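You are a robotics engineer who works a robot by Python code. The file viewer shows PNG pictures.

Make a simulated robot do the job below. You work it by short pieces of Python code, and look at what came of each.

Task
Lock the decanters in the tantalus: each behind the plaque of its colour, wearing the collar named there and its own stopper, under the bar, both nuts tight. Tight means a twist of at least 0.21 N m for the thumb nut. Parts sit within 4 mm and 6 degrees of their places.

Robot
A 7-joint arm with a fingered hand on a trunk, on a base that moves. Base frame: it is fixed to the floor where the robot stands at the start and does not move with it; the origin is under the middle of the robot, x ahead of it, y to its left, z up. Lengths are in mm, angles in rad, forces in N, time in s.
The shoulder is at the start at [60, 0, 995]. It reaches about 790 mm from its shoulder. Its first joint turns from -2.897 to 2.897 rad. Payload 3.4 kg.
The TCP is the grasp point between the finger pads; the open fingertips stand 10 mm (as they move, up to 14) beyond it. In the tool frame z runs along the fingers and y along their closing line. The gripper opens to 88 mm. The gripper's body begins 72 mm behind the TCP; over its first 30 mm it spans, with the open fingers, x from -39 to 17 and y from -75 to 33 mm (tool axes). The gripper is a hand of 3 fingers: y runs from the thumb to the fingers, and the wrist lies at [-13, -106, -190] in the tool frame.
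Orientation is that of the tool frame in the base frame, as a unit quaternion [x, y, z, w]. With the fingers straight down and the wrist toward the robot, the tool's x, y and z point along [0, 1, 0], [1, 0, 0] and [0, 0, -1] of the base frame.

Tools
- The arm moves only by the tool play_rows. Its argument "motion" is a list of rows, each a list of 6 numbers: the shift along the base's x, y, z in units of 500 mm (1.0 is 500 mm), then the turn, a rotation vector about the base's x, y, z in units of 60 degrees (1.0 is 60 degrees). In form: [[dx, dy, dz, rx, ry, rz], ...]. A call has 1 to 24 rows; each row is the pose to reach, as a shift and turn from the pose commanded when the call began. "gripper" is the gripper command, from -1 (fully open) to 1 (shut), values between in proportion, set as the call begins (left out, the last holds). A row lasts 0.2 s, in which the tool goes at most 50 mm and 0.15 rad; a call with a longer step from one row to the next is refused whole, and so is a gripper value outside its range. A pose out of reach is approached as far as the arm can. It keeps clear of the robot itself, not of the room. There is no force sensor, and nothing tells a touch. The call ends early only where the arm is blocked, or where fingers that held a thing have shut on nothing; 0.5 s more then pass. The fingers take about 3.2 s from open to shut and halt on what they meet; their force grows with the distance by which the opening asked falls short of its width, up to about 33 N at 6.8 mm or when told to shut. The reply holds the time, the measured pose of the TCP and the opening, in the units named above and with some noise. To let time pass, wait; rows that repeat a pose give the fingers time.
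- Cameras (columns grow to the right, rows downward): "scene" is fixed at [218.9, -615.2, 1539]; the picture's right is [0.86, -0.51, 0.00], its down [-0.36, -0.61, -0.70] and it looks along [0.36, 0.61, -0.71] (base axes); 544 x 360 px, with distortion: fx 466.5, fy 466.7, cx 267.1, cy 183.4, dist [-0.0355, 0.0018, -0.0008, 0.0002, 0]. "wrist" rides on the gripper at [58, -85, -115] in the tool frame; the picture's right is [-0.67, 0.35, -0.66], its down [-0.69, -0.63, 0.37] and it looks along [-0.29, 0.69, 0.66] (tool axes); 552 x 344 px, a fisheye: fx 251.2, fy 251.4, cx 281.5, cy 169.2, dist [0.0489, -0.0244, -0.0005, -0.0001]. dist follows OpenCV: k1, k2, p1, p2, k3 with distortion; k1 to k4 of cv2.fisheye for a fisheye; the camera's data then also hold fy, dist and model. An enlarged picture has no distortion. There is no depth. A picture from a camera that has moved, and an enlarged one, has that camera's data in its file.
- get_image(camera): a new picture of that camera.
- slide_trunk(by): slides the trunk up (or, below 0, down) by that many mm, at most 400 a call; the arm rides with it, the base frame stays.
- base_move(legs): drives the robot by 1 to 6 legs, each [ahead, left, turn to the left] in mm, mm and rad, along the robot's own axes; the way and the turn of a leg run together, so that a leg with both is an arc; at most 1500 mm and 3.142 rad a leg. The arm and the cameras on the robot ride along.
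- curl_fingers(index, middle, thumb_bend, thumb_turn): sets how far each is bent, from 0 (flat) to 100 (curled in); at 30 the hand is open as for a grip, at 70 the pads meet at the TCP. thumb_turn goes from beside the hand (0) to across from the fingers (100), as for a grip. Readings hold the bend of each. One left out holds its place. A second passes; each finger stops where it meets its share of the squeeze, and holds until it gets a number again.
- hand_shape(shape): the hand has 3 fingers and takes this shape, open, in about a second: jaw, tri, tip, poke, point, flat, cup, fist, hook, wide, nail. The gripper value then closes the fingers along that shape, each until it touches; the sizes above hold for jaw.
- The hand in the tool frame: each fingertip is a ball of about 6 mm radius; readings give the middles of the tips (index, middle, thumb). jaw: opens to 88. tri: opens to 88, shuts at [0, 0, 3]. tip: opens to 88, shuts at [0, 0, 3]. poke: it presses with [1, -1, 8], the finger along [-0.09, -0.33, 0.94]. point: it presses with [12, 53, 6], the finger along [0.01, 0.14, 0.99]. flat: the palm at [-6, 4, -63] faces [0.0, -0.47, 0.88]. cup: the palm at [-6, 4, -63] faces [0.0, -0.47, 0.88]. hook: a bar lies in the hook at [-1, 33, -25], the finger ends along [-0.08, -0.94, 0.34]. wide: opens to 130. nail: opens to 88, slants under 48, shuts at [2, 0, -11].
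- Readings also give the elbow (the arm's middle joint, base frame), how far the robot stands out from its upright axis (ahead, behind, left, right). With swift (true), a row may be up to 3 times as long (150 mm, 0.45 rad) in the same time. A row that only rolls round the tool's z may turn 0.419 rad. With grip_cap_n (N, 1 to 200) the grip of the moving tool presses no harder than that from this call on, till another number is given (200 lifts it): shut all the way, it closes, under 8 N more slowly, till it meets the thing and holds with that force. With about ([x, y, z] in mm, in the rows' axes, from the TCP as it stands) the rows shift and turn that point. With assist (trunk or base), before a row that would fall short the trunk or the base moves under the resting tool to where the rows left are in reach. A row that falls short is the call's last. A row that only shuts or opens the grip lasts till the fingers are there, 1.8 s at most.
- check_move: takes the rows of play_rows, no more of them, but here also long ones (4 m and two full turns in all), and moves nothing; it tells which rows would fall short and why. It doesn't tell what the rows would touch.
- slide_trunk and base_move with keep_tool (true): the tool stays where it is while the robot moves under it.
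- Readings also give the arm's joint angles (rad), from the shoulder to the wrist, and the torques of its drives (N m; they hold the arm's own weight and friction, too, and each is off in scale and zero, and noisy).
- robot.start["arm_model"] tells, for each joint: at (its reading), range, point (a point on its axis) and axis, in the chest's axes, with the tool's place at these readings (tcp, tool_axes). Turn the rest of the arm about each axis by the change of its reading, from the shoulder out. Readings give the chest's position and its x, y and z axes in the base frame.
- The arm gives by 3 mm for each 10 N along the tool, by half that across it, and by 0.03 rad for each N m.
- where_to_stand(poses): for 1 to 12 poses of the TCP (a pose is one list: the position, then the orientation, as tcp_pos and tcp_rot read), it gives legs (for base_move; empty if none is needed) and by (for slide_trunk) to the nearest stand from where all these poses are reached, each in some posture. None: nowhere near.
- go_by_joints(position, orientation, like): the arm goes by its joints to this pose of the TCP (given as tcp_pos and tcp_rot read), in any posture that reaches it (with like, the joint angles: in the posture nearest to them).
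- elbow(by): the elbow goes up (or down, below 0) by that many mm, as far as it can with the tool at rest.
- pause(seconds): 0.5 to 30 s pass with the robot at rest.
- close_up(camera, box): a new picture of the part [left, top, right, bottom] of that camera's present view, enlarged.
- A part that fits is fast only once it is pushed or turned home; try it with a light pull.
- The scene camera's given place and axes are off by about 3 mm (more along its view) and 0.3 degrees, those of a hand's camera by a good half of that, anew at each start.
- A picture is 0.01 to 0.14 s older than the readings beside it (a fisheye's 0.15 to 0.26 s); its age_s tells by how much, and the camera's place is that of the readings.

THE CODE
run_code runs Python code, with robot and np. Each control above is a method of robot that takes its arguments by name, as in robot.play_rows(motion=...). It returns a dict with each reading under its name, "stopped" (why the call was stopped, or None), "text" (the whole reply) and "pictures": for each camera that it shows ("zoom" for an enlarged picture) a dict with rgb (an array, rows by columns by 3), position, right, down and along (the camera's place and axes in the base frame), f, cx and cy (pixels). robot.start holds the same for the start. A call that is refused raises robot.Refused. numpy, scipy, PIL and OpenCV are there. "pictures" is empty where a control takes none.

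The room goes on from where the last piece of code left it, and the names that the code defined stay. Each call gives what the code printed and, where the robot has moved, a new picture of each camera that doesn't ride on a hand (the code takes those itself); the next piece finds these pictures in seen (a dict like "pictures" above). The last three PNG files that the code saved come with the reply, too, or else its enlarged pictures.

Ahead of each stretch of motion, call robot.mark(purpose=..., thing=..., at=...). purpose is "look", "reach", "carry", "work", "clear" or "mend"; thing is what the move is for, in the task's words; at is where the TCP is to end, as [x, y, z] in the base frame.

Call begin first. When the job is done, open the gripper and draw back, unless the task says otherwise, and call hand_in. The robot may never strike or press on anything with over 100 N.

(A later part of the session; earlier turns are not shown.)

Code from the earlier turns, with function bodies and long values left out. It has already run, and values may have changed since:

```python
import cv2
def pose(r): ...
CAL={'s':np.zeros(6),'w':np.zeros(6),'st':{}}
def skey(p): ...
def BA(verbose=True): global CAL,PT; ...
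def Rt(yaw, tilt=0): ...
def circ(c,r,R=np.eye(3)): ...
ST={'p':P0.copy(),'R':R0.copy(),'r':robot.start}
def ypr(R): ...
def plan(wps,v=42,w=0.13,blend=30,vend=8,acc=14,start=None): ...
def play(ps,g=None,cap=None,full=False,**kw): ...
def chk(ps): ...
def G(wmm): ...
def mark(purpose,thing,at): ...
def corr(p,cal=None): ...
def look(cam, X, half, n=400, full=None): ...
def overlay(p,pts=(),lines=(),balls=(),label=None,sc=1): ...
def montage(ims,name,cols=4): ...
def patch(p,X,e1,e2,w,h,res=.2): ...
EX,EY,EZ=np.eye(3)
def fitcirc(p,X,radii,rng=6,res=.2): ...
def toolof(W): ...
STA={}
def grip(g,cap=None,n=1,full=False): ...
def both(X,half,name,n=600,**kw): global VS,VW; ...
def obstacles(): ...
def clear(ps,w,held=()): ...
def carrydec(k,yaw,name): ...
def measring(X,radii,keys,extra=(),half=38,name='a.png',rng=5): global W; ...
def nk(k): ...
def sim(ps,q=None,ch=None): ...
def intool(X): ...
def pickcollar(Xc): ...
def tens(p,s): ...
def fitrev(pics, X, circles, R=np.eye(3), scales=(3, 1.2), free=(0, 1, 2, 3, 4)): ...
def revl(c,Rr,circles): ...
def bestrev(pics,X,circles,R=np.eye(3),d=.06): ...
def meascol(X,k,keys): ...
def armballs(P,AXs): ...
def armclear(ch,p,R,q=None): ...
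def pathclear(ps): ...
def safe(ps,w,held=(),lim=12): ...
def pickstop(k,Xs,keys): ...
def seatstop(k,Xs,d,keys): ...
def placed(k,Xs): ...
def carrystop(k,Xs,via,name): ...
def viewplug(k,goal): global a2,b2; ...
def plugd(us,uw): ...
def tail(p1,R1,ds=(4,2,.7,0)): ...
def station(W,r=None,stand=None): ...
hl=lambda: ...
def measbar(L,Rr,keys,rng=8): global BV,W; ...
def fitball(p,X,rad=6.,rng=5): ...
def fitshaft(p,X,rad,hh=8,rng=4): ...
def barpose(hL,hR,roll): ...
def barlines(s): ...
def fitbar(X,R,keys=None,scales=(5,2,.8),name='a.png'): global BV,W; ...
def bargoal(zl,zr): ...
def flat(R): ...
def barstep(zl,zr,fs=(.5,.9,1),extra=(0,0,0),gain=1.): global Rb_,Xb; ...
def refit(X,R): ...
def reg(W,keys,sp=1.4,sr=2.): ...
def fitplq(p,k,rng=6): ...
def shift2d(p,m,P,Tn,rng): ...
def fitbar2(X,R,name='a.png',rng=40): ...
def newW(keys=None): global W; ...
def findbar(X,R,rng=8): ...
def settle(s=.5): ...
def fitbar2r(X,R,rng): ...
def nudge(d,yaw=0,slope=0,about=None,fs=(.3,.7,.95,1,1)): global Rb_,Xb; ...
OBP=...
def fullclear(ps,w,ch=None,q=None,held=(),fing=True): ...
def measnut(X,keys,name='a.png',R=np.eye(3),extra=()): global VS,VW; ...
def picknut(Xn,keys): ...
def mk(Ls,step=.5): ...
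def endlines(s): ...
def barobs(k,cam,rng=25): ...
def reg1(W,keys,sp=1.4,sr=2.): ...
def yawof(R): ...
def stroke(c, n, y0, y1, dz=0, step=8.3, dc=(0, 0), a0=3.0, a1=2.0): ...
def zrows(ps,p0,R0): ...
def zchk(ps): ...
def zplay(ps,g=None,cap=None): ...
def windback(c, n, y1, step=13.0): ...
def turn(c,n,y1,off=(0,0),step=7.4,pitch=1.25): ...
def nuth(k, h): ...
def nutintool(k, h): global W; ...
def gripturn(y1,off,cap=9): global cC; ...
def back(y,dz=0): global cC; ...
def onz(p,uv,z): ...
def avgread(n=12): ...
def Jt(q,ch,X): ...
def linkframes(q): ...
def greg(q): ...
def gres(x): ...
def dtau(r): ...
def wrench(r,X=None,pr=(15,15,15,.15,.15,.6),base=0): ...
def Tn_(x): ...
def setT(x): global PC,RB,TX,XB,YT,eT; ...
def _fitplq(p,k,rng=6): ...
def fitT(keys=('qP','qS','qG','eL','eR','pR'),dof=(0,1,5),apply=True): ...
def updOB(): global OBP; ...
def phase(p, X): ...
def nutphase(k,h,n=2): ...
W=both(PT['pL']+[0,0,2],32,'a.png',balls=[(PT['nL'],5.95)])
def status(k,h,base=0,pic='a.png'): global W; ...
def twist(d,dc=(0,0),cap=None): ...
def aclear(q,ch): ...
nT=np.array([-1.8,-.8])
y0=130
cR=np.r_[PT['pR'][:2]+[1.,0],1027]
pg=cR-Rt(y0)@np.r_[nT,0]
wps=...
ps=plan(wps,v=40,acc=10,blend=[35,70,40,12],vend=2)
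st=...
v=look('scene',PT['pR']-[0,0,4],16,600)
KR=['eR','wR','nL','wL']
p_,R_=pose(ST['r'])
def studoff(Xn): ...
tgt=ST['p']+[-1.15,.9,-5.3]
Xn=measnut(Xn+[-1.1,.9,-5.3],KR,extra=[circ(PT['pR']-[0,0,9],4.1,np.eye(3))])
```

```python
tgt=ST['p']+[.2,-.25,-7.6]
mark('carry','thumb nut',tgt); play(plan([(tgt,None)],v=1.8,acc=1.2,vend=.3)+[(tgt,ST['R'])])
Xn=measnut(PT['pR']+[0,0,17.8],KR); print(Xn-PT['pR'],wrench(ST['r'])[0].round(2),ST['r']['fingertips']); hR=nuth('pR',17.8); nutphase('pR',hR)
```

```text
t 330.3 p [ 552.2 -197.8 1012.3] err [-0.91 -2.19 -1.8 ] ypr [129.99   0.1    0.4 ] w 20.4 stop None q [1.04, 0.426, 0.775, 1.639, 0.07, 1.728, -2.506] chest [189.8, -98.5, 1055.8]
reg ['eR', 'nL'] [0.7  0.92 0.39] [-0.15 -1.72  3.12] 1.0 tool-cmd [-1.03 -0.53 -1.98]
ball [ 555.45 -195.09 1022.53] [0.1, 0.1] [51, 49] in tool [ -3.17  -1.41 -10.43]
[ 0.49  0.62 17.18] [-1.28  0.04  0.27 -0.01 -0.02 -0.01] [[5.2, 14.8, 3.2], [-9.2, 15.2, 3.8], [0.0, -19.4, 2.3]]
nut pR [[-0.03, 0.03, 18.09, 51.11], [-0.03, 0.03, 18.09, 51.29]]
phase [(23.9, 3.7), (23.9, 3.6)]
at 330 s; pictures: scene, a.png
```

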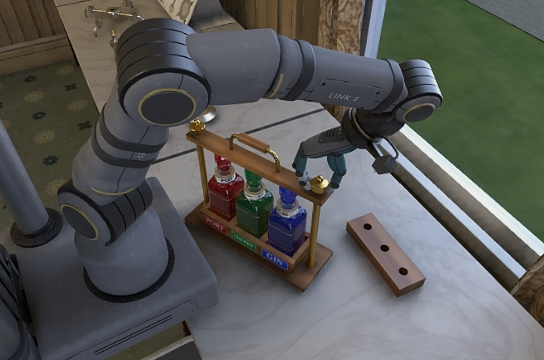

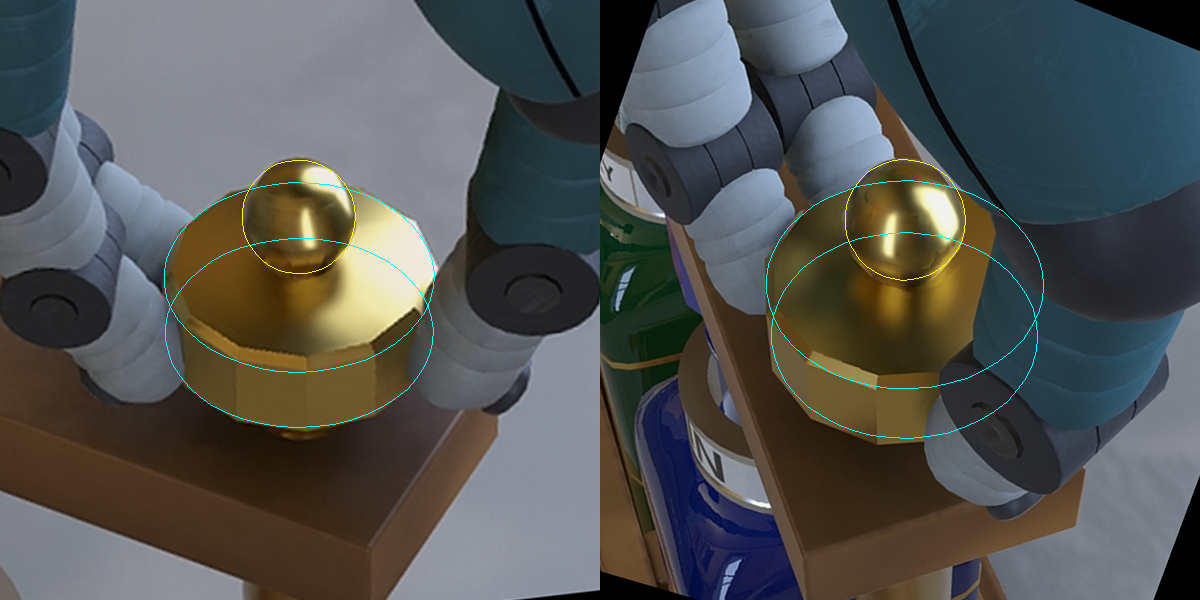

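```python
def nutxy(k,h):
    X=PT[k]+[0,0,h]; p=look('scene',X-[0,0,12],32,600); Y,s=fitball(p,X,5.95,3); o=corr(p)['position']; d=Y-o
    Z=o+d*((X-o)[:2]@d[:2])/(d[:2]@d[:2]); return Z-PT[k],s,phase(p,X),p
TURNED=0
def half(y1,dc=(0,0),press=0,off=(0,0),a0=3,a1=2):
    # one clockwise stretch on the right stud; True if the nut still runs freely and all stands still
    global cR,hR,TURNED,WR
    y0=ST['yaw']; dz=(y1-y0)/360*1.25; ps=stroke(cR,nT,y0,y1,dz,7.4,dc=dc,a0=a0,a1=a1)
    ps=[(p+np.r_[off,0]*max(0,1-(i+1)/6)-[0,0,press*min(1,(i+1)/2)],R) for i,(p,R) in enumerate(ps)]
    t=zchk(ps); assert 'short' not in t and len(ps)<=24,t
    mark('work','thumb nut',ps[-1][0]); zplay(ps); ST['yaw']=y1; cR=cR+np.r_[dc,dz-press]; TURNED+=y0-y1
    WR=wrench(ST['r'],PT['pR']+[0,0,2],pr=(15,15,15,.07,.07,.6))[0]
    Z,s,ph,p=nutxy('pR',hR+dz); x=fitT(keys=('qP','qS','qG'),apply=False); overlay(p,balls=[(PT['pR']+[0,0,hR+dz],5.95)]).save('a.png')
    print('turned',TURNED,'nut',Z,round(s),ph,'expected',round(hR+dz,2),'wrench',WR.round(2))
    ok=np.linalg.norm(WR[:2])<4.5 and WR[5]>-.2 and np.abs((x-TX)[[0,1,5]]).max()<.6 and (s<35 or (np.linalg.norm(Z[:2])<.4 and abs(Z[2]-hR-dz)<.3))
    hR=Z[2] if s>=35 else hR+dz; return ok
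nT=np.array([-2.3,-.9]); cR=ST['p']+ST['R']@np.r_[nT,0]; print(cR-PT['pR']); hR-=.12
if half(-20,dc=(.5,-.5),press=1.3,a1=4): print(half(-170,dc=-.25*WR[:2],press=-.4,a0=4,a1=1))
```

```text
[0.5  0.89 8.75]
t 335.1 p [ 556.7 -195.2 1010.9] err [-0.88 -1.74 -1.38] ypr [-19.89  -0.4    0.56] w 20.7 stop None q [1.389, -0.707, 0.808, 2.466, 1.018, 0.74, -0.831] chest [189.2, -97.9, 1056.0]
[[5.1, 15.5, 4.1], [-9.6, 15.2, 4.4], [0.3, -19.0, 1.5]] [0.94, 1.23, -2.21, -1.79, -0.28, 0.2, 0.03]
T [-2.97 14.57  0.    0.    0.    9.35] [('qP', 0.9, [0.02, 0.02]), ('qS', 1.0, [-0.02, -0.0]), ('qG', 1.0, [-0.01, -0.01])]
turned 150 nut [-0.    0.   17.49] 49 (23.5, 3.6) expected 17.45 wrench [-2.02 -0.51 -4.16  0.04 -0.01 -0.03]
t 340.1 p [ 554.2 -199.5 1010. ] err [-1.77 -1.89 -2.16] ypr [-169.93   -0.1     0.24] w 19.2 stop None q [2.313, -1.073, 1.513, 1.658, 0.494, 1.895, 2.021] chest [190.2, -98.4, 1054.7]
[[5.5, 13.6, 4.0], [-9.6, 15.2, 4.4], [0.3, -19.0, 1.5]] [-0.62, 6.05, -4.75, -2.29, 0.22, 0.19, 0.04]
T [-2.97 14.58  0.    0.    0.    9.35] [('qP', 0.9, [0.02, 0.02]), ('qS', 1.0, [-0.02, -0.0]), ('qG', 1.0, [-0.01, -0.01])]
turned 300 nut [-0.21  0.17 17.36] 27 (27.2, 1.8) expected 16.97 wrench [ 1.82  1.64 -1.38 -0.01  0.02 -0.03]
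True
at 340 s; pictures: scene, a.png
```

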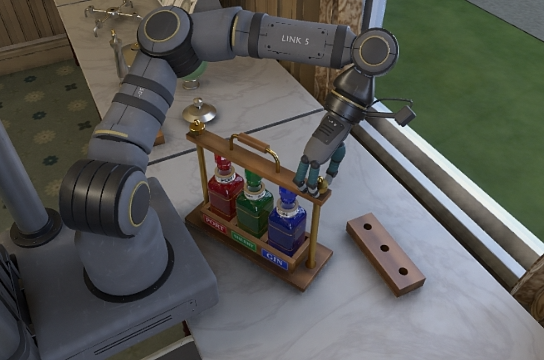

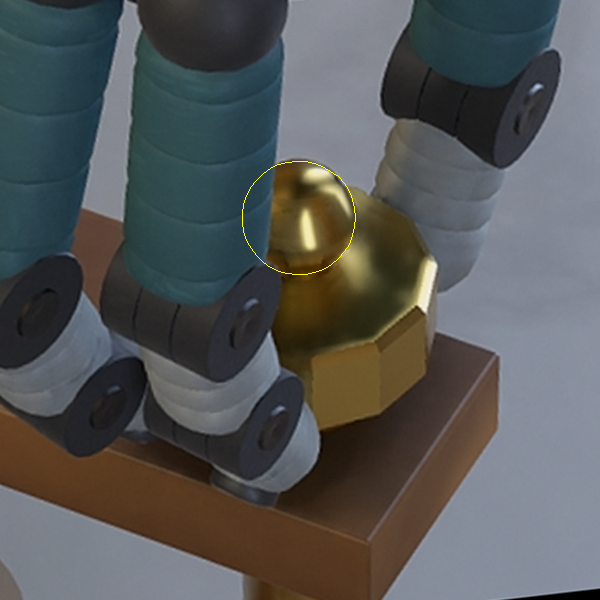

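```python
def backR(y=130,nz=-9.8):
    global cR,hR,nT
    cR=PT['pR']+[1.1,.9,hR+nz+1.5]; ps=windback(cR,nT,y,step=16.5); t=zchk(ps); assert 'short' not in t and len(ps)<=24,t
    mark('work','thumb nut',ps[-1][0]); grip(G(46)); assert ST['r']['width']>41; zplay(ps); ST['yaw']=y
    Z,s,ph,p=nutxy('pR',hR); print('nut',Z,round(s),ph); 
    if s>35: hR=Z[2]
    nutintool('pR',hR); t_,_=nutintool('pR',hR); return t_
def closeR(t_,cap=9):
    # t_ from the wrist camera reads about (-0.6, +0.9) off
    off=(ST['R']@np.r_[t_[:2]-[-.6,.9]-nT,0])[:2]*.8; print('off',off); assert np.linalg.norm(off)<2.6
    play([(ST['p']+np.r_[off,0],ST['R'])]*4,g=1,cap=cap); print(ST['r']['fingertips'],wrench(ST['r'])[0].round(2)); assert 14<ST['r']['width']<24.5; return off
nT=np.array([-1.6,-.6])
t_=backR(); off=closeR(t_)
if half(-20,dc=(.4,-.4),off=off,a1=4): print(half(-170,dc=(-.5,-.4),a0=4,a1=1))
```

```text
t 341.4 p [ 555.2 -198.5 1009.2] err [-0.77 -0.89 -2.96] ypr [-169.77   -0.1     0.23] w 45.5 stop None q [2.313, -1.075, 1.513, 1.66, 0.496, 1.892, 2.019] chest [190.6, -98.1, 1054.6]
t 346.7 p [ 553.5 -196.9 1011.7] err [-0.94 -1.52 -2.32] ypr [129.99   0.24   0.33] w 45.5 stop None q [0.148, 0.349, -0.326, 1.635, 0.339, 1.784, -2.791] chest [190.4, -98.6, 1055.0]
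[[6.2, 29.1, 3.0], [-10.2, 28.6, 3.8], [-0.9, -29.9, 2.4]] [-0.48, -6.39, -0.46, -3.39, 0.0, 0.33, 0.06]
nut [-0.04  0.03 17.1 ] 50 (24.5, 3.2)
in tool [ -1.7   -1.05 -10.98] 45 by readings [ -1.9   -0.14 -10.98]
in tool [ -1.71  -1.05 -10.98] 44 by readings [ -1.9   -0.14 -10.98]
off [ 0.39 -1.08]
t 348.0 p [ 552.2 -196.9 1012.5] err [-2.63 -0.44 -1.52] ypr [129.99   0.24   0.33] w 21.3 stop None q [0.15, 0.351, -0.326, 1.632, 0.337, 1.789, -2.793] chest [190.4, -98.5, 1055.0]
[[5.4, 15.5, 4.0], [-8.6, 16.8, 4.2], [-0.4, -20.6, 2.6]] [ 0.47 -0.78 -0.54  0.05  0.03 -0.02]
t 353.0 p [ 556.1 -195.  1010.8] err [-1.46 -1.09 -2.7 ] ypr [-19.79  -0.39   0.15] w 21.7 stop None q [0.611, -0.457, 0.222, 2.466, 0.264, 0.48, -0.227] chest [190.4, -98.3, 1055.0]
[[6.0, 16.2, 2.9], [-9.4, 16.1, 3.6], [-0.2, -18.6, 2.4]] [0.98, -1.51, -0.95, -3.68, -0.18, 0.03, 0.08]
T [-2.97 14.57  0.    0.    0.    9.35] [('qP', 0.9, [0.02, 0.02]), ('qS', 1.0, [-0.02, -0.0]), ('qG', 1.0, [-0.01, -0.01])]
turned 450 nut [ 0.01 -0.   16.5 ] 49 (24.8, 3.7) expected 16.58 wrench [-2.3  -1.27 -0.53 -0.    0.02 -0.12]
t 358.0 p [ 555.2 -198.  1012. ] err [-0.44 -0.71 -0.97] ypr [-169.86   -0.03    0.32] w 19.8 stop None q [2.304, -1.011, 1.557, 1.665, 0.452, 1.868, 2.07] chest [190.6, -98.5, 1055.1]
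[[5.5, 15.3, 3.1], [-9.4, 16.1, 3.6], [0.6, -18.9, 3.2]] [-1.42, 6.16, -5.48, -2.03, -0.11, 0.48, 0.03]
T [-2.98 14.57  0.    0.    0.    9.35] [('qP', 0.9, [0.02, 0.02]), ('qS', 1.0, [-0.02, -0.0]), ('qG', 1.0, [-0.01, -0.01])]
turned 600 nut [-0.16  0.13 16.22] 37 (26.4, 2.0) expected 15.98 wrench [ 0.29  2.15  0.85 -0.04 -0.02  0.01]
True
at 358 s; pictures: scene, a.png
```

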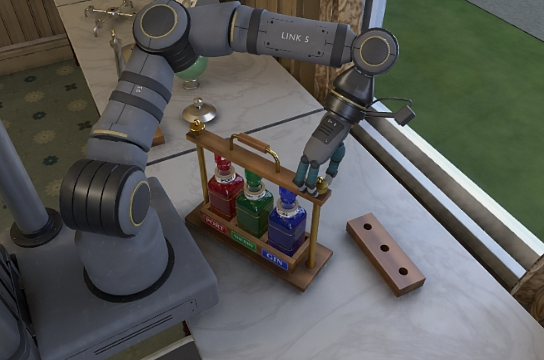

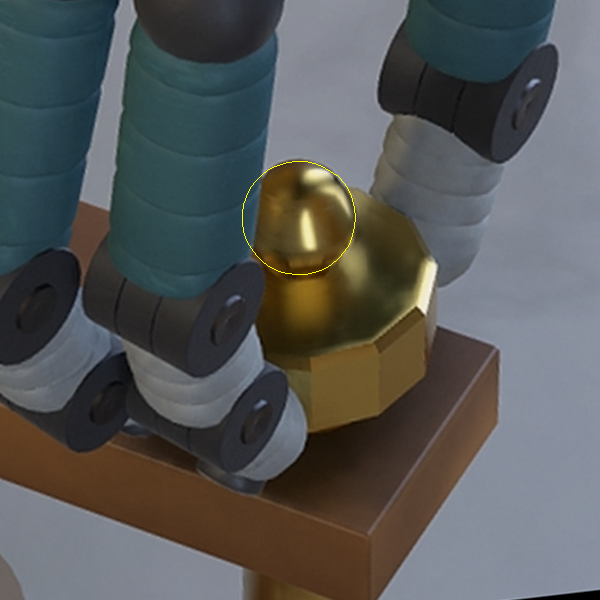

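```python
hR=15.98
t_=backR(nz=-9.3); off=closeR(t_+[0,.7,0])
if half(-20,dc=(.8,-.2),off=off,a1=4): print(half(-170,dc=(-.9,-1.),a0=4,a1=1))
```

```text
t 359.3 p [ 553.9 -197.1 1010.7] err [-1.74  0.19 -2.27] ypr [-169.77   -0.03    0.32] w 44.4 stop None q [2.302, -1.011, 1.557, 1.665, 0.45, 1.868, 2.07] chest [190.6, -98.1, 1055.1]
t 364.4 p [ 552.3 -197.9 1011.5] err [-2.14 -2.52 -2.03] ypr [129.99   0.07   0.15] w 44.3 stop None q [0.08, 0.361, -0.415, 1.632, 0.36, 1.796, -2.817] chest [190.4, -98.6, 1054.7]
[[4.6, 29.0, 3.1], [-9.2, 28.4, 3.3], [-0.3, -29.9, 3.8]] [-0.69, -6.65, -0.68, -3.66, 0.03, 0.3, 0.06]
nut [-0.02  0.02 16.01] 51 (25.2, 3.4)
in tool [ -0.94  -1.08 -10.35] 44 by readings [ -3.09  -0.31 -10.36]
in tool [ -0.94  -1.08 -10.35] 43 by readings [ -3.09  -0.31 -10.36]
off [-0.42 -1.06]
t 365.8 p [ 552.1 -196.7 1012.3] err [-1.92 -0.26 -1.23] ypr [129.99   0.07   0.15] w 25.0 stop None q [0.079, 0.356, -0.415, 1.635, 0.358, 1.796, -2.817] chest [190.4, -98.5, 1054.7]
[[5.5, 14.9, 3.4], [-8.9, 18.0, 2.6], [0.3, -19.7, 2.2]] [ 0.16 -0.44  0.02  0.08 -0.   -0.01]
Traceback (most recent call last):
  File "code156", line 2, in <module>
    t_=backR(nz=-9.3); off=closeR(t_+[0,.7,0])
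                           ~~~~~~^^^^^^^^^^^^^
  File "code155", line 11, in closeR
    play([(ST['p']+np.r_[off,0],ST['R'])]*4,g=1,cap=cap); print(ST['r']['fingertips'],wrench(ST['r'])[0].round(2)); assert 14<ST['r']['width']<24.5; return off
                                                                                                                           ^^^^^^^^^^^^^^^^^^^^^^^^
AssertionError
at 366 s; pictures: scene, 2238_zoom.png, 2240_zoom.png, 2242_zoom.png
```

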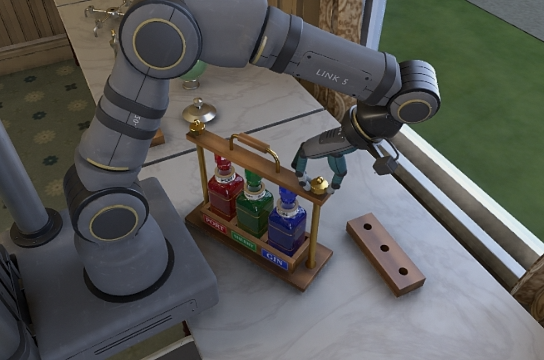

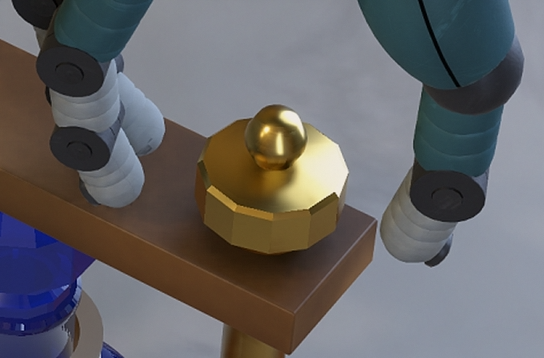

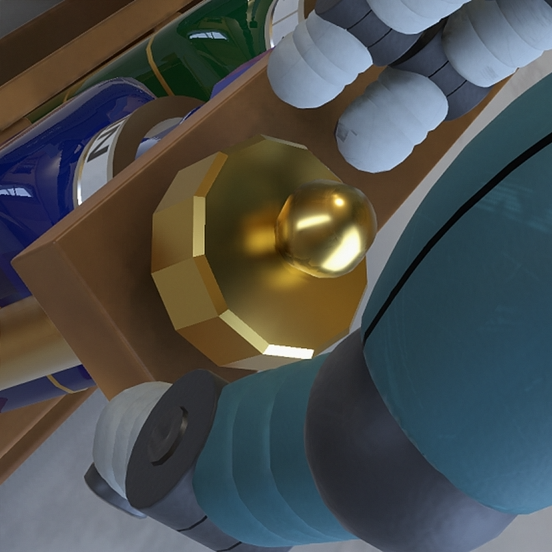

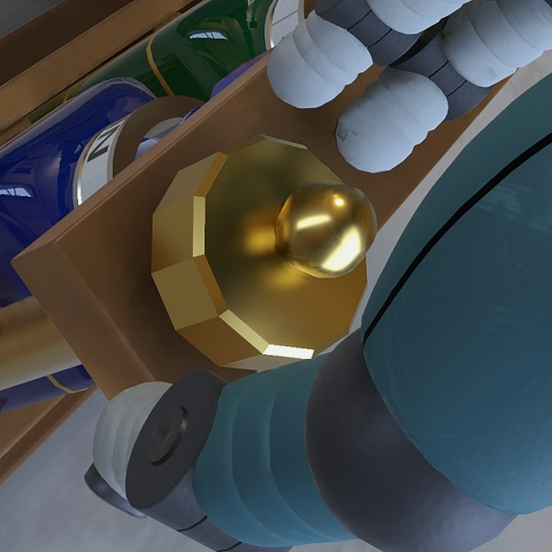

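```python
W=both(PT['pR']+[0,0,4],32,'a.png',balls=[(PT['pR']+[0,0,hR],5.95)])
```

```text
at 366 s; pictures: a.png
```

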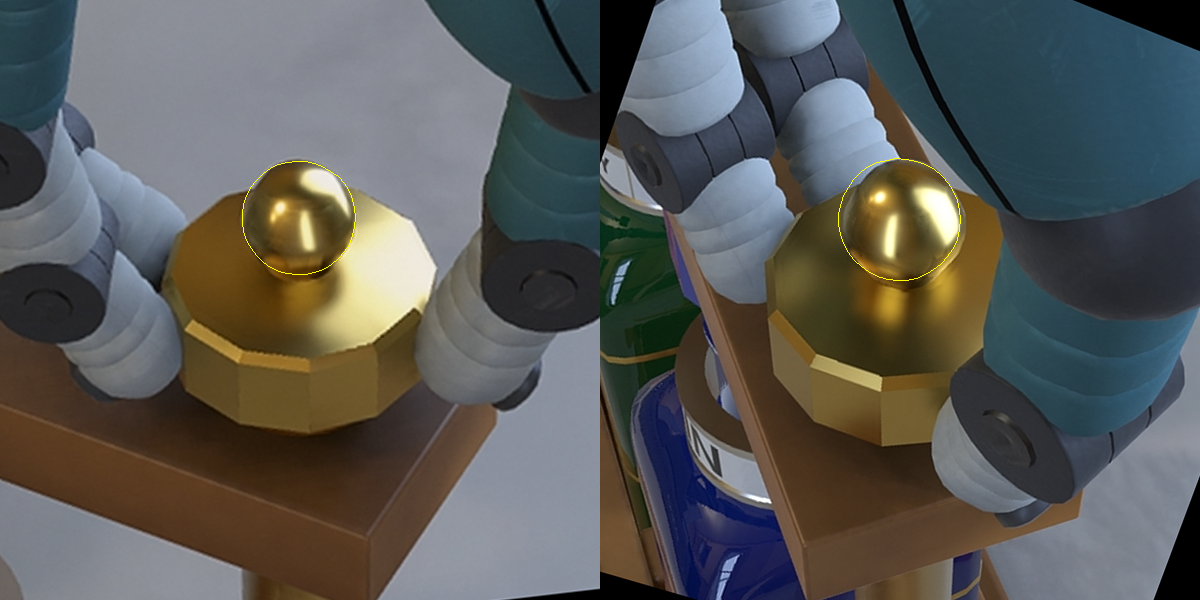

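```python
off=np.array([-.42,-1.06])
if half(-20,dc=(.8,-.2),off=off,a0=2.5,a1=4): print(half(-170,dc=(-.9,-1.),a0=4,a1=1))
```

```text
t 370.8 p [ 556.1 -194.  1012.3] err [-1.86 -0.29 -0.71] ypr [-20.05  -0.45   0.24] w 20.8 stop None q [0.565, -0.449, 0.185, 2.461, 0.215, 0.48, -0.178] chest [190.1, -98.0, 1054.7]
[[6.3, 15.5, 3.1], [-8.2, 15.9, 3.3], [0.0, -19.2, 3.0]] [1.43, -1.88, -1.15, -4.55, -0.26, -0.53, 0.05]
T [-2.97 14.57  0.    0.    0.    9.35] [('qP', 0.9, [0.02, 0.02]), ('qS', 1.0, [-0.02, -0.0]), ('qG', 1.0, [-0.01, -0.01])]
turned 750 nut [-0.    0.   15.39] 50 (25.9, 3.7) expected 15.49 wrench [-0.23 -3.14 -0.16 -0.    0.01 -0.09]
t 375.5 p [ 555.3 -199.3 1010.7] err [-0.34 -1.61 -1.79] ypr [-169.7     0.21    0.43] w 22.5 stop None q [2.306, -0.944, 1.606, 1.663, 0.407, 1.841, 2.122] chest [190.6, -98.5, 1054.7]
[[5.5, 15.8, 3.2], [-8.2, 15.9, 3.3], [0.6, -19.4, 2.3]] [-0.59, 6.45, -4.86, -2.41, -0.06, 0.45, 0.07]
T [-2.98 14.57  0.    0.    0.    9.35] [('qP', 0.9, [0.02, 0.02]), ('qS', 1.0, [-0.02, -0.0]), ('qG', 1.0, [-0.01, -0.01])]
turned 900 nut [-0.08  0.07 14.94] 33 (27.1, 2.3) expected 14.87 wrench [ 0.44  1.74  0.4  -0.   -0.   -0.06]
True
at 376 s; pictures: scene, a.png
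```

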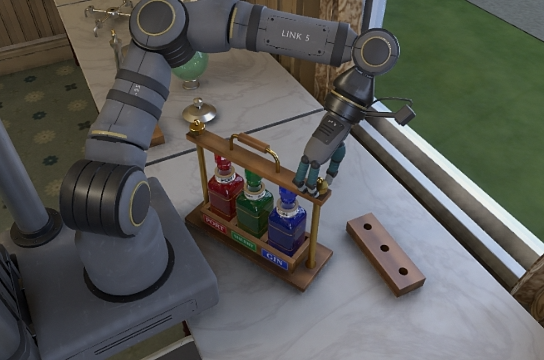

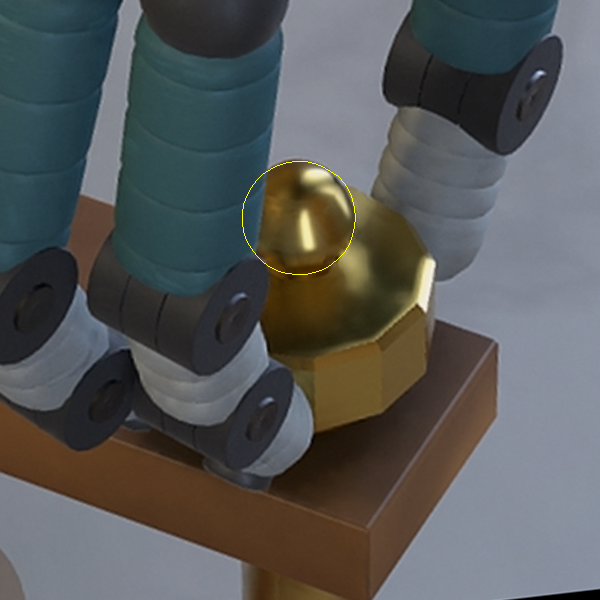

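```python
def closeR(t_,cap=9):
    off=(ST['R']@np.r_[t_[:2]-[-.6,.9]-nT,0])[:2]*.8; print('off',off); assert np.linalg.norm(off)<2.6
    play([(ST['p']+np.r_[off,0],ST['R'])]*4,g=1,cap=cap); print(ST['r']['fingertips'],wrench(ST['r'])[0].round(2)); assert 14<ST['r']['width']<26; return off
nT=np.array([-1.,-.5])
t_=backR(nz=-9.0); off=closeR(t_+[0,.7,0])
if half(-20,dc=(.7,.2),off=off,a0=2.5,a1=4): print(half(-65,dc=-.25*WR[:2]+[-.3,-.3],a0=4,a1=2))
```

```text
t 376.9 p [ 555.3 -198.9 1011.4] err [-0.34 -1.21 -1.09] ypr [-169.93    0.13    0.34] w 44.3 stop None q [2.306, -0.944, 1.606, 1.665, 0.408, 1.841, 2.122] chest [190.6, -98.2, 1054.7]
t 382.1 p [ 554.  -197.1 1012. ] err [-0.96 -2.03 -0.72] ypr [130.13  -0.04   0.11] w 44.6 stop None q [-0.044, 0.384, -0.569, 1.63, 0.4, 1.812, -2.859] chest [190.5, -98.5, 1054.7]
[[4.8, 28.2, 2.8], [-10.2, 28.1, 2.7], [-0.3, -29.6, 3.0]] [0.22, -6.93, -1.17, -3.6, 0.02, 0.42, 0.03]
nut [-0.1   0.08 14.91] 49 (27.2, 3.5)
in tool [-0.84 -0.4  -8.43] 43 by readings [-1.46 -0.4  -8.43]
in tool [-0.84 -0.4  -8.43] 42 by readings [-1.46 -0.4  -8.43]
off [-0.42 -0.45]
t 384.3 p [ 552.2 -198.4 1011.3] err [-2.35 -2.88 -1.42] ypr [129.99  -0.04   0.11] w 22.2 stop None q [-0.042, 0.386, -0.569, 1.63, 0.4, 1.812, -2.861] chest [190.5, -98.7, 1054.7]
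[[5.1, 16.9, 2.9], [-10.1, 17.4, 3.2], [0.1, -18.9, 2.8]] [-0.24  0.99 -0.5  -0.02 -0.01 -0.  ]
t 389.2 p [ 554.9 -195.  1009.8] err [-2.66 -1.16 -2.4 ] ypr [-19.79  -0.26   0.38] w 20.7 stop None q [0.485, -0.443, 0.113, 2.464, 0.147, 0.473, -0.127] chest [190.1, -98.1, 1054.7]
[[5.1, 16.9, 2.9], [-9.1, 15.5, 2.7], [0.1, -17.4, 2.6]] [1.32, -2.01, -0.82, -4.08, -0.24, -0.36, 0.04]
T [-2.98 14.57  0.    0.    0.    9.35] [('qP', 0.9, [0.02, 0.02]), ('qS', 1.0, [-0.02, -0.0]), ('qG', 1.0, [-0.01, -0.01])]
turned 1050 nut [-0.06  0.05 14.29] 48 (26.7, 3.8) expected 14.39 wrench [-0.56 -2.65 -0.68 -0.01 -0.   -0.07]
t 391.2 p [ 557.4 -195.2 1010.7] err [-0.31 -0.92 -1.34] ypr [-64.82  -0.21   0.42] w 20.8 stop None q [1.141, -0.543, 0.923, 2.347, -0.113, 0.723, 1.0] chest [190.4, -98.1, 1054.7]
[[4.7, 16.1, 4.2], [-9.1, 15.5, 2.7], [-1.0, -17.8, 2.6]] [0.26, 0.25, -2.51, -2.74, -0.23, 0.29, 0.02]
T [-2.98 14.57  0.    0.    0.    9.35] [('qP', 0.9, [0.02, 0.02]), ('qS', 1.0, [-0.02, -0.0]), ('qG', 1.0, [-0.01, -0.01])]
turned 1095 nut [-0.11  0.09 14.27] 51 (14.1, 3.7) expected 14.13 wrench [-1.68 -0.52 -1.54  0.   -0.   -0.02]
True
at 391 s; pictures: scene, a.png
```

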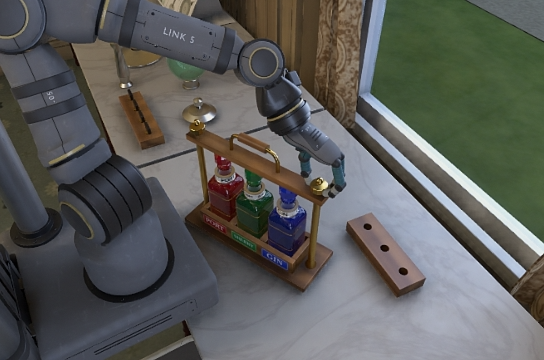

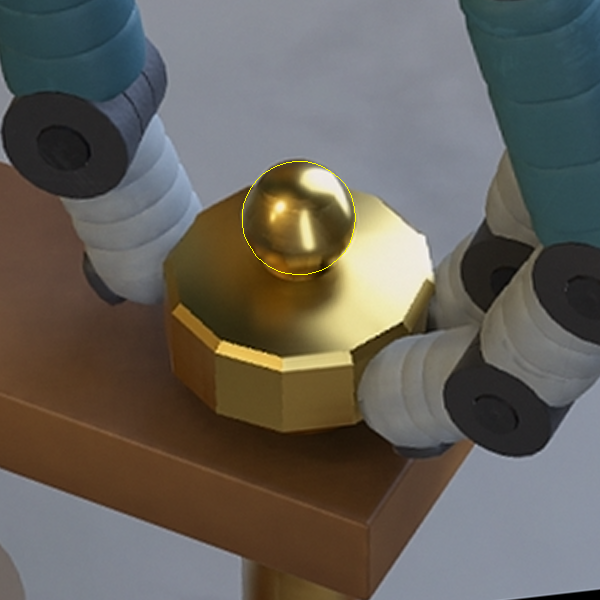

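```python
hR=14.15
mark('work','thumb nut',ST['p']); grip(1,cap=200); ph,w=status('pR',hR,pic=None)
if np.linalg.norm(w[:2])<4:
    twist(14,dc=-.25*w[:2]+ST['R'][:2,0]*.6); ph,w=status('pR',hR)
```

```text
t 391.9 p [ 557.5 -194.7 1010.3] err [-0.21 -0.42 -1.74] ypr [-64.93  -0.12   0.56] w 18.0 stop None q [1.141, -0.545, 0.925, 2.347, -0.113, 0.723, 1.004] chest [190.6, -98.0, 1054.7]
dtau [ 0.79  0.55 -0.73  0.83 -0.29  0.54 -0.08] F [-2.5 -1.6 -0.2] M [ 0.03  0.01 -0.01] +- 0.05 res 1.8 [[5.9, 15.4, 2.9], [-10.4, 15.0, 1.9], [-0.3, -16.5, 1.9]] [62.0, 62.0, 60.0, 100.0]
nut pR [[-0.12, 0.1, 14.28, 50.14], [-0.12, 0.1, 14.28, 50.01]]
phase [(11.6, 3.0), (11.6, 3.1)]
t 393.5 p [ 557.1 -195.8 1009.7] err [-1.74 -1.9  -2.34] ypr [-78.64  -0.39   0.42] w 16.5 stop None q [1.323, -0.559, 1.121, 2.26, -0.122, 0.867, 1.243] chest [190.2, -98.2, 1054.7]
[[5.2, 14.7, 2.9], [-11.1, 15.1, 3.7], [-1.5, -17.0, 1.2]] [0.24, 0.82, -2.61, -3.65, -0.08, 0.1, 0.13]
dtau [ 0.32 -0.01  0.3   0.03  0.15  0.2   0.06] F [-0.5  0.9 -0. ] M [ 0.01  0.01 -0.1 ] +- 0.05 res 1.7 [[5.2, 14.7, 2.9], [-11.1, 15.1, 3.7], [-1.5, -17.0, 1.2]] [62.0, 62.0, 60.0, 100.0]
nut pR [[-0.06, 0.05, 14.22, 48.61], [-0.06, 0.05, 14.22, 48.54]]
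phase [(27.6, 1.8), (27.8, 1.8)]
at 393 s; pictures: scene, a.png
```

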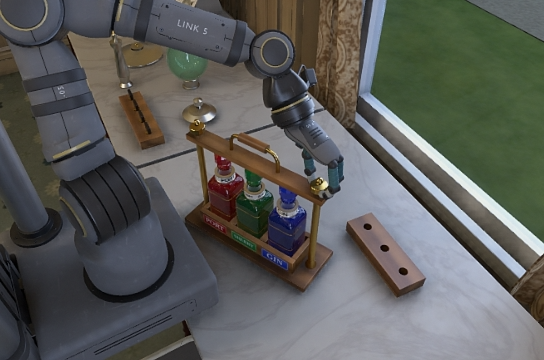

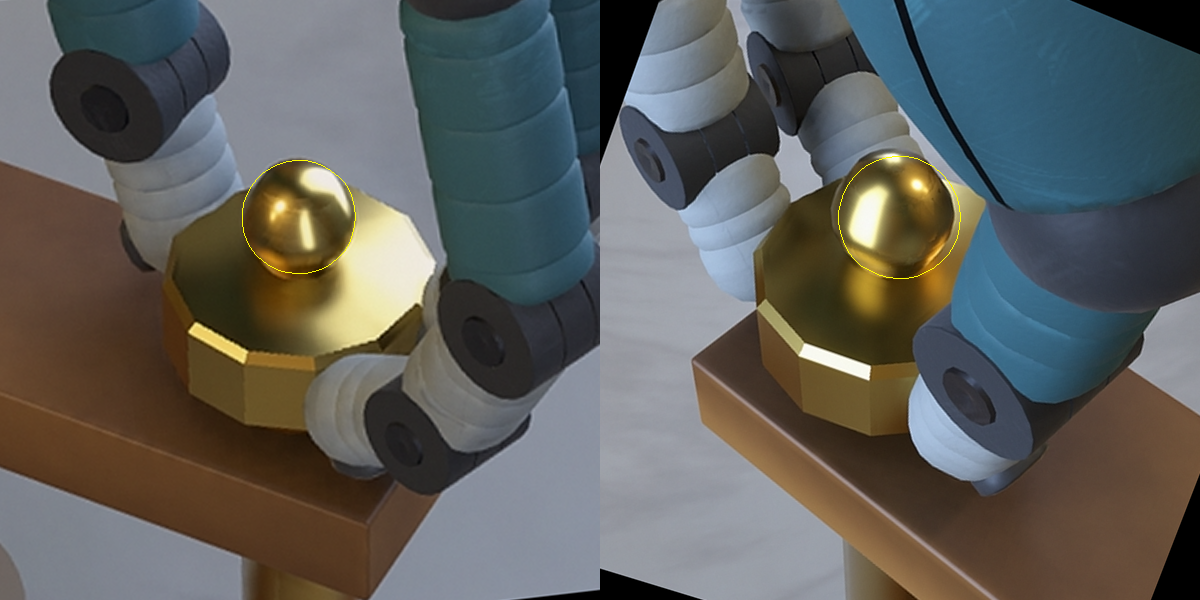

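```python
for i in range(3):
    d=14 if w[5]>-.2 else 9
    twist(d,dc=-.25*w[:2]+ST['R'][:2,0]*.5); ph,w=status('pR',hR); x=fitT(keys=('qP','qS','qG'),apply=False); print('wrist phase',phase(VW,PT['pR']+[0,0,hR]))
    if w[5]<-.33 or np.linalg.norm(w[:2])>4 or np.abs((x-TX)[[0,1,5]]).max()>.5: break
```

```text
t 395.0 p [ 558.7 -195.7 1010.3] err [-0.65 -1.43 -1.74] ypr [-92.52  -0.45   0.35] w 16.5 stop None q [1.503, -0.581, 1.288, 2.164, -0.099, 1.019, 1.433] chest [190.6, -98.5, 1054.7]
[[5.2, 14.7, 2.9], [-11.1, 16.1, 2.7], [-1.5, -17.0, 1.2]] [-0.4, 1.68, -2.83, -3.12, 0.04, 0.39, 0.09]
dtau [-0.32 -0.08  0.48  0.38  0.32  0.43  0.02] F [-1.4  2.2 -0.2] M [-0.   0.  -0.1] +- 0.05 res 0.7 [[5.2, 14.7, 2.9], [-11.1, 16.1, 2.7], [-1.5, -17.0, 1.2]] [62.0, 62.0, 60.0, 100.0]
nut pR [[-0.1, 0.08, 14.22, 51.98], [-0.1, 0.09, 14.22, 51.71]]
phase [(25.4, 1.4), (25.4, 1.4)]
T [-2.98 14.57  0.    0.    0.    9.34] [('qP', 0.9, [0.02, 0.02]), ('qS', 1.0, [-0.02, -0.0]), ('qG', 1.0, [-0.01, -0.01])]
wrist phase (0.0, 2.7)
t 397.0 p [ 559.2 -197.1 1009.7] err [-0.83 -2.05 -2.34] ypr [-106.68   -0.31    0.28] w 16.7 stop None q [1.703, -0.62, 1.443, 2.051, -0.04, 1.178, 1.59] chest [190.6, -98.4, 1054.7]
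[[5.2, 14.7, 2.9], [-11.1, 16.1, 2.7], [-4.1, -16.3, 2.0]] [-0.37, 2.73, -3.15, -2.79, 0.01, 0.51, 0.11]
dtau [-0.29 -0.1   0.58  0.53  0.33  0.49  0.04] F [-1.4  2.  -0.6] M [-0.02  0.01 -0.14] +- 0.05 res 0.8 [[5.2, 14.7, 2.9], [-11.1, 16.1, 2.7], [-4.1, -16.3, 2.0]] [62.0, 61.0, 60.0, 100.0]
nut pR [[0.01, -0.01, 14.03, 18.01], [0.01, -0.01, 14.04, 18.27]]
phase [(22.4, 1.7), (22.3, 1.7)]
T [-2.99 14.58  0.    0.    0.    9.34] [('qP', 0.9, [0.02, 0.02]), ('qS', 1.0, [-0.02, -0.0]), ('qG', 1.0, [-0.01, -0.01])]
wrist phase (21.5, 2.6)
t 399.5 p [ 557.5 -201.4 1012. ] err [-3.15 -5.53 -0.04] ypr [-120.96   -0.46    0.48] w 4.0 stop stopped in row 7: the held thing left the tool; the commanded pose is now the measured one q [1.871, -0.681, 1.534, 1.951, 0.033, 1.33, 1.717] chest [190.1, -98.8, 1054.7]
time: 399.5
tcp_pos: [557.5, -201.4, 1012.0]
tcp_rot: [0.964, -0.267, 0.003, 0.005]
width: 4.0
shape: jaw
bend: [72.0, 72.0, 77.0, 95.0]
fingertips: [[6.0, 2.7, 1.7], [-9.5, 3.0, 1.0], [13.4, 7.7, -5.6]]
joint angles: [1.871, -0.681, 1.534, 1.951, 0.033, 1.33, 1.717]
joint torques: [-2.67, 3.89, -2.4, -3.74, 0.65, 0.22, 0.0]
elbow: [333.7, 45.0, 1260.9]
joints allow a turn about the tool's z of: [1.745, -4.538]
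trunk travel left (down, up): [-528.0, 62.0]
robot x, y, heading: [194.2, -95.1, 0.001]
stands out: [489.0, 279.0, 279.0, 279.0]
chest position: [190.1, -98.8, 1054.7]
chest axes: [[1.0, -0.0018, 0.0006], [0.0018, 1.0, 0.0], [-0.0006, 0.0, 1.0]]
stopped in row 7: the held thing left the tool; the commanded pose is now the measured one
[[6.0, 2.7, 1.7], [-9.5, 3.0, 1.0], [13.4, 7.7, -5.6]] [-2.67, 3.89, -2.4, -3.74, 0.65, 0.22, 0.0]
Traceback (most recent call last):
  File "code161", line 3, in <module>
    twist(d,dc=-.25*w[:2]+ST['R'][:2,0]*.5); ph,w=status('pR',hR); x=fitT(keys=('qP','qS','qG'),apply=False); print('wrist phase',phase(VW,PT['pR']+[0,0,hR]))
    ~~~~~^^^^^^^^^^^^^^^^^^^^^^^^^^^^^^^^^^
  File "code138", line 10, in twist
    mark('work','thumb nut',ps[-1][0]); zplay(ps,cap=cap); ST['yaw']=y0-d
                                        ~~~~~^^^^^^^^^^^^
  File "code118", line 13, in zplay
    if r['stopped']: raise RuntimeError('stopped')
                     ^^^^^^^^^^^^^^^^^^^^^^^^^^^^^
RuntimeError: stopped
at 400 s; pictures: scene, a.png
```

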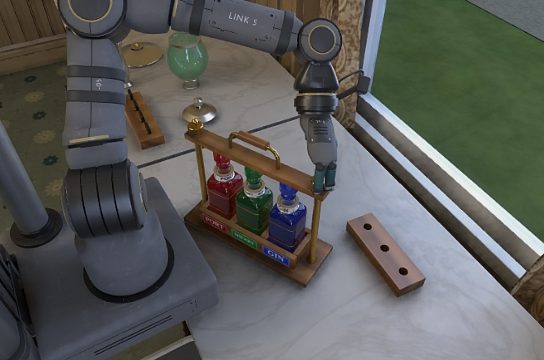

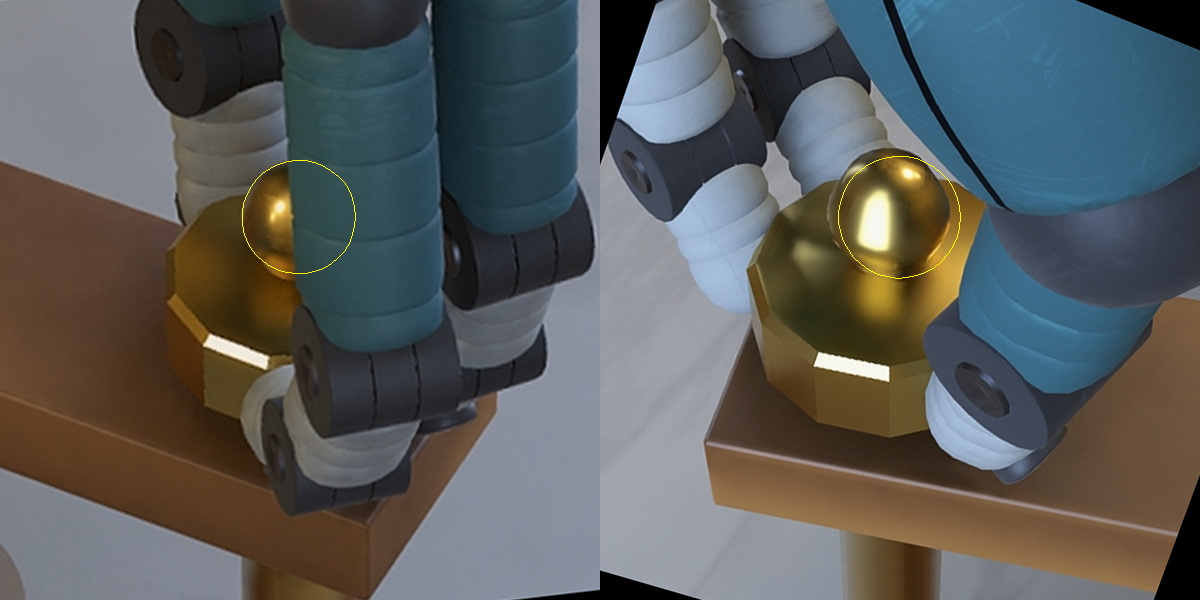

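```python
ST['p'],ST['R']=pose(ST['r']); ST['yaw']=-121; TX0=TX.copy()
W=robot.get_image(camera='wrist')['pictures']['wrist']; station(W); CAL['st'][skey(W)]=STA[skey(W)][0]
a=look('scene',[500,-80,890],210,900); overlay(a,pts=[PT['nL'],PT['pR'],PT['baseFL'],PT['baseFR'],PT['qP'],PT['qG']]).save('a.png')
Xg=PT['pR']+[0,5,5]
montage([overlay(look('scene',Xg,55,650),pts=[PT['pR']]),overlay(look('wrist',Xg,55,650,W),pts=[PT['pR']])],'b.png')
overlay(W,sc=2).save('c.png'); print(wrench(ST['r'])[0].round(2))
```

```text
[ 1.04  6.2  -0.51 -0.2  -0.04  0.03]
at 400 s; pictures: a.png, b.png, c.png
```

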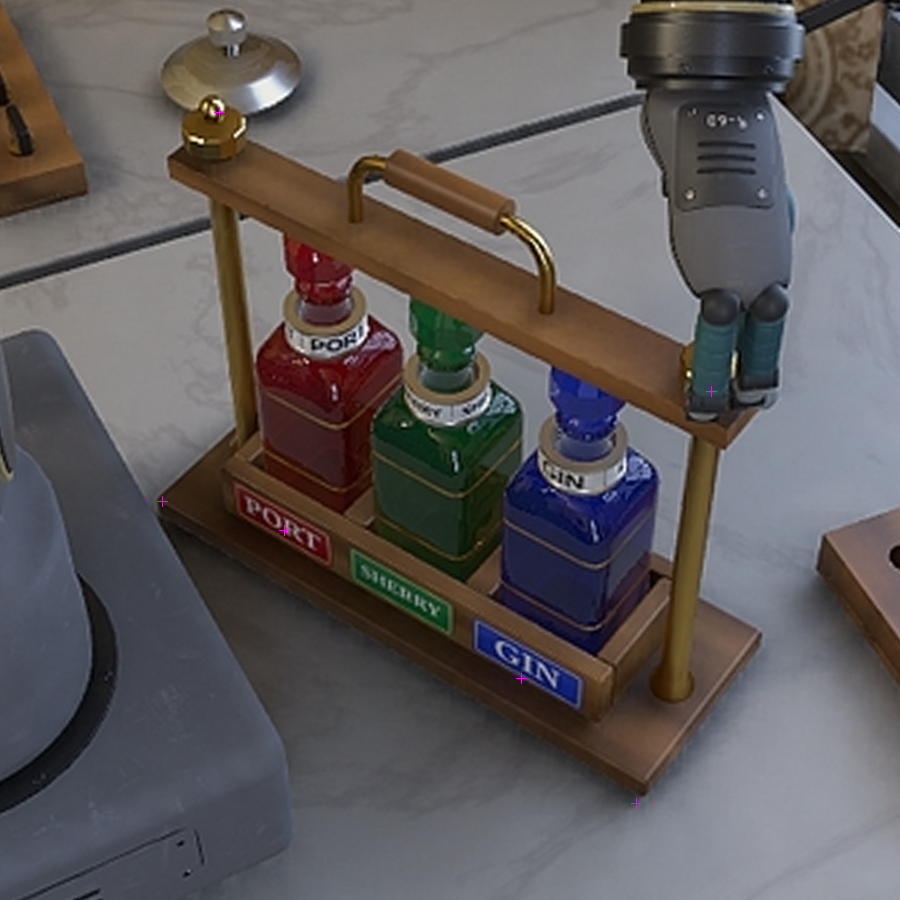

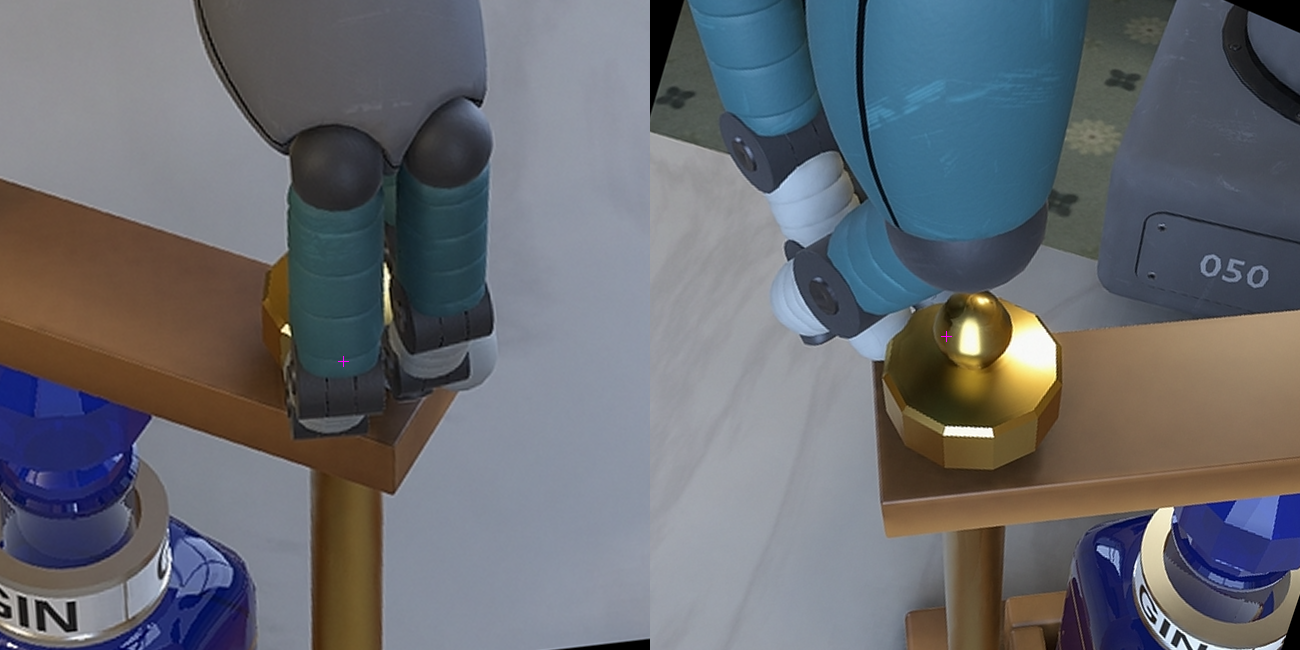

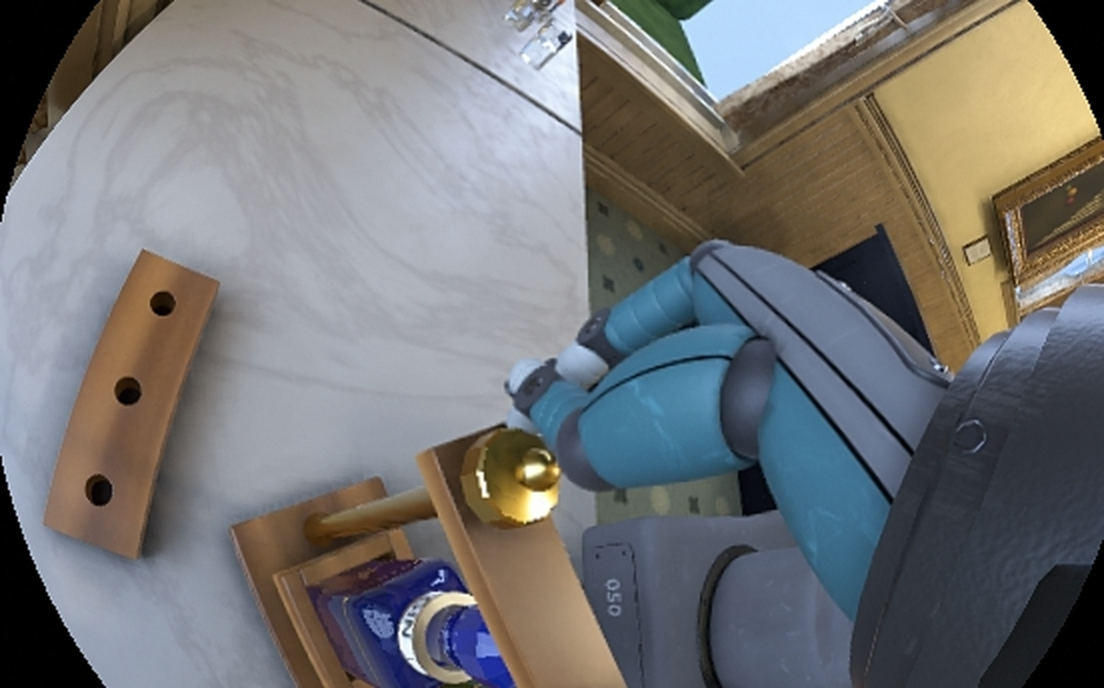

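```python
setT(TX0+[-1.5,4.5,0,0,0,1.4]); fitT(keys=('qP','qS','qG')); fitT(keys=('qP','qS','qG','eL')); x6=fitT(keys=('qP','qS','qG','eL'),dof=(0,1,3,4,5),apply=False); nuth('pL',14.1)
PT['nL']=PT['pL']+[0,0,14.1]; updOB(); OBP+= [(PT['pR']+[0,0,14],6),(PT['pR']+[0,0,0],15)]
Xn=PT['pR']+[0,0,14.1]; v=look('wrist',Xn-[0,0,12],32,600,W); phW=phase(v,Xn); print(PT['pR'],phW,intool(Xn)); overlay(v,balls=[(Xn,5.95)]).save('a.png')
p1=ST['p']+ST['R']@[3,3,0]+[0,0,36]
psA=plan([(p1,Rt(-119))],v=14,acc=5,vend=8)
p2=np.r_[PT['pR'][:2]+[1,.5],1046]; psB=plan([(p2,Rt(-20))],v=20,w=.145,acc=7,vend=2,start=psA[-1])
t=zchk(psA+psB+stroke(p2-[0,0,34],np.zeros(2),10,-45)); print(t)
assert 'short' not in t and np.abs(x6[3:5]).max()<.5
mark('mend','thumb nut',p2); play(psA); play(psB+[psB[-1]],g=G(42),cap=20); ST['yaw']=-20
fitT(keys=('qP','qS','qG','eL','eR'),apply=False); nuth('pL',14.1); hR=nuth('pR',14.1); nutphase('pR',hR); t_,p=nutintool('pR',hR); print(ST['r']['fingertips'])
W=both(PT['pR']+[0,0,2],32,'b.png',balls=[(PT['pR']+[0,0,hR],5.95)])
```

```text
T [-0.23 20.5   0.    0.    0.   11.55] [('qP', 0.9, [0.04, 0.05]), ('qS', 0.9, [-0.02, -0.01]), ('qG', 0.9, [-0.03, -0.02])]
T [-0.18 20.58  0.    0.    0.   11.59] [('qP', 1.0, [0.01, 0.1]), ('qS', 1.0, [-0.02, 0.03]), ('qG', 1.0, [0.0, -0.03]), ('eL', 30.6, [0.0, -0.12])]
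T [-0.14 20.61  0.    0.09 -0.06 11.59] [('qP', 0.9, [0.0, -0.01]), ('qS', 1.0, [-0.01, 0.02]), ('qG', 1.0, [0.0, -0.01]), ('eL', 30.6, [-0.0, -0.0])]
nut pL [[0.09, -0.03, 14.1, 53.84], [0.09, -0.03, 14.1, 54.01]]
[ 562.62 -187.54 1005.35] (1.3, 4.9) [ -2.29 -13.9   -8.33]
every row is in reach
t 401.1 p [ 559.3 -203.5 1047.5] err [ 0.77  2.02 -0.55] ypr [-119.18    0.03    0.11] w 0.1 stop None q [1.838, -0.639, 1.456, 1.883, -0.009, 1.4, 1.653] chest [190.4, -98.1, 1054.7]
t 404.5 p [ 563.6 -185.  1044.6] err [-0.02  2.04 -1.4 ] ypr [-20.11  -0.12  -0.23] w 42.0 stop None q [0.518, -0.473, 0.187, 2.365, 0.12, 0.597, -0.052] chest [190.0, -98.3, 1054.7]
T [-0.31 20.5   0.    0.    0.   11.52] [('qP', 0.9, [-0.08, 0.0]), ('qS', 1.0, [-0.15, 0.04]), ('qG', 1.0, [-0.18, 0.05]), ('eL', 31.0, [0.12, -0.0]), ('eR', 37.8, [0.44, -0.17])]
nut pL [[0.07, -0.02, 14.27, 54.51], [0.07, -0.02, 14.28, 54.32]]
nut pR [[-0.18, 0.14, 14.05, 50.21], [-0.18, 0.14, 14.05, 50.39]]
phase [(1.6, 3.3), (1.6, 3.3)]
in tool [-3.06 -0.13 25.33] 49 by readings [-2.96 -0.85 25.33]
[[5.0, 26.3, 4.2], [-9.9, 27.0, 2.8], [-0.6, -27.2, 2.6]]
at 405 s; pictures: scene, a.png, b.png
```

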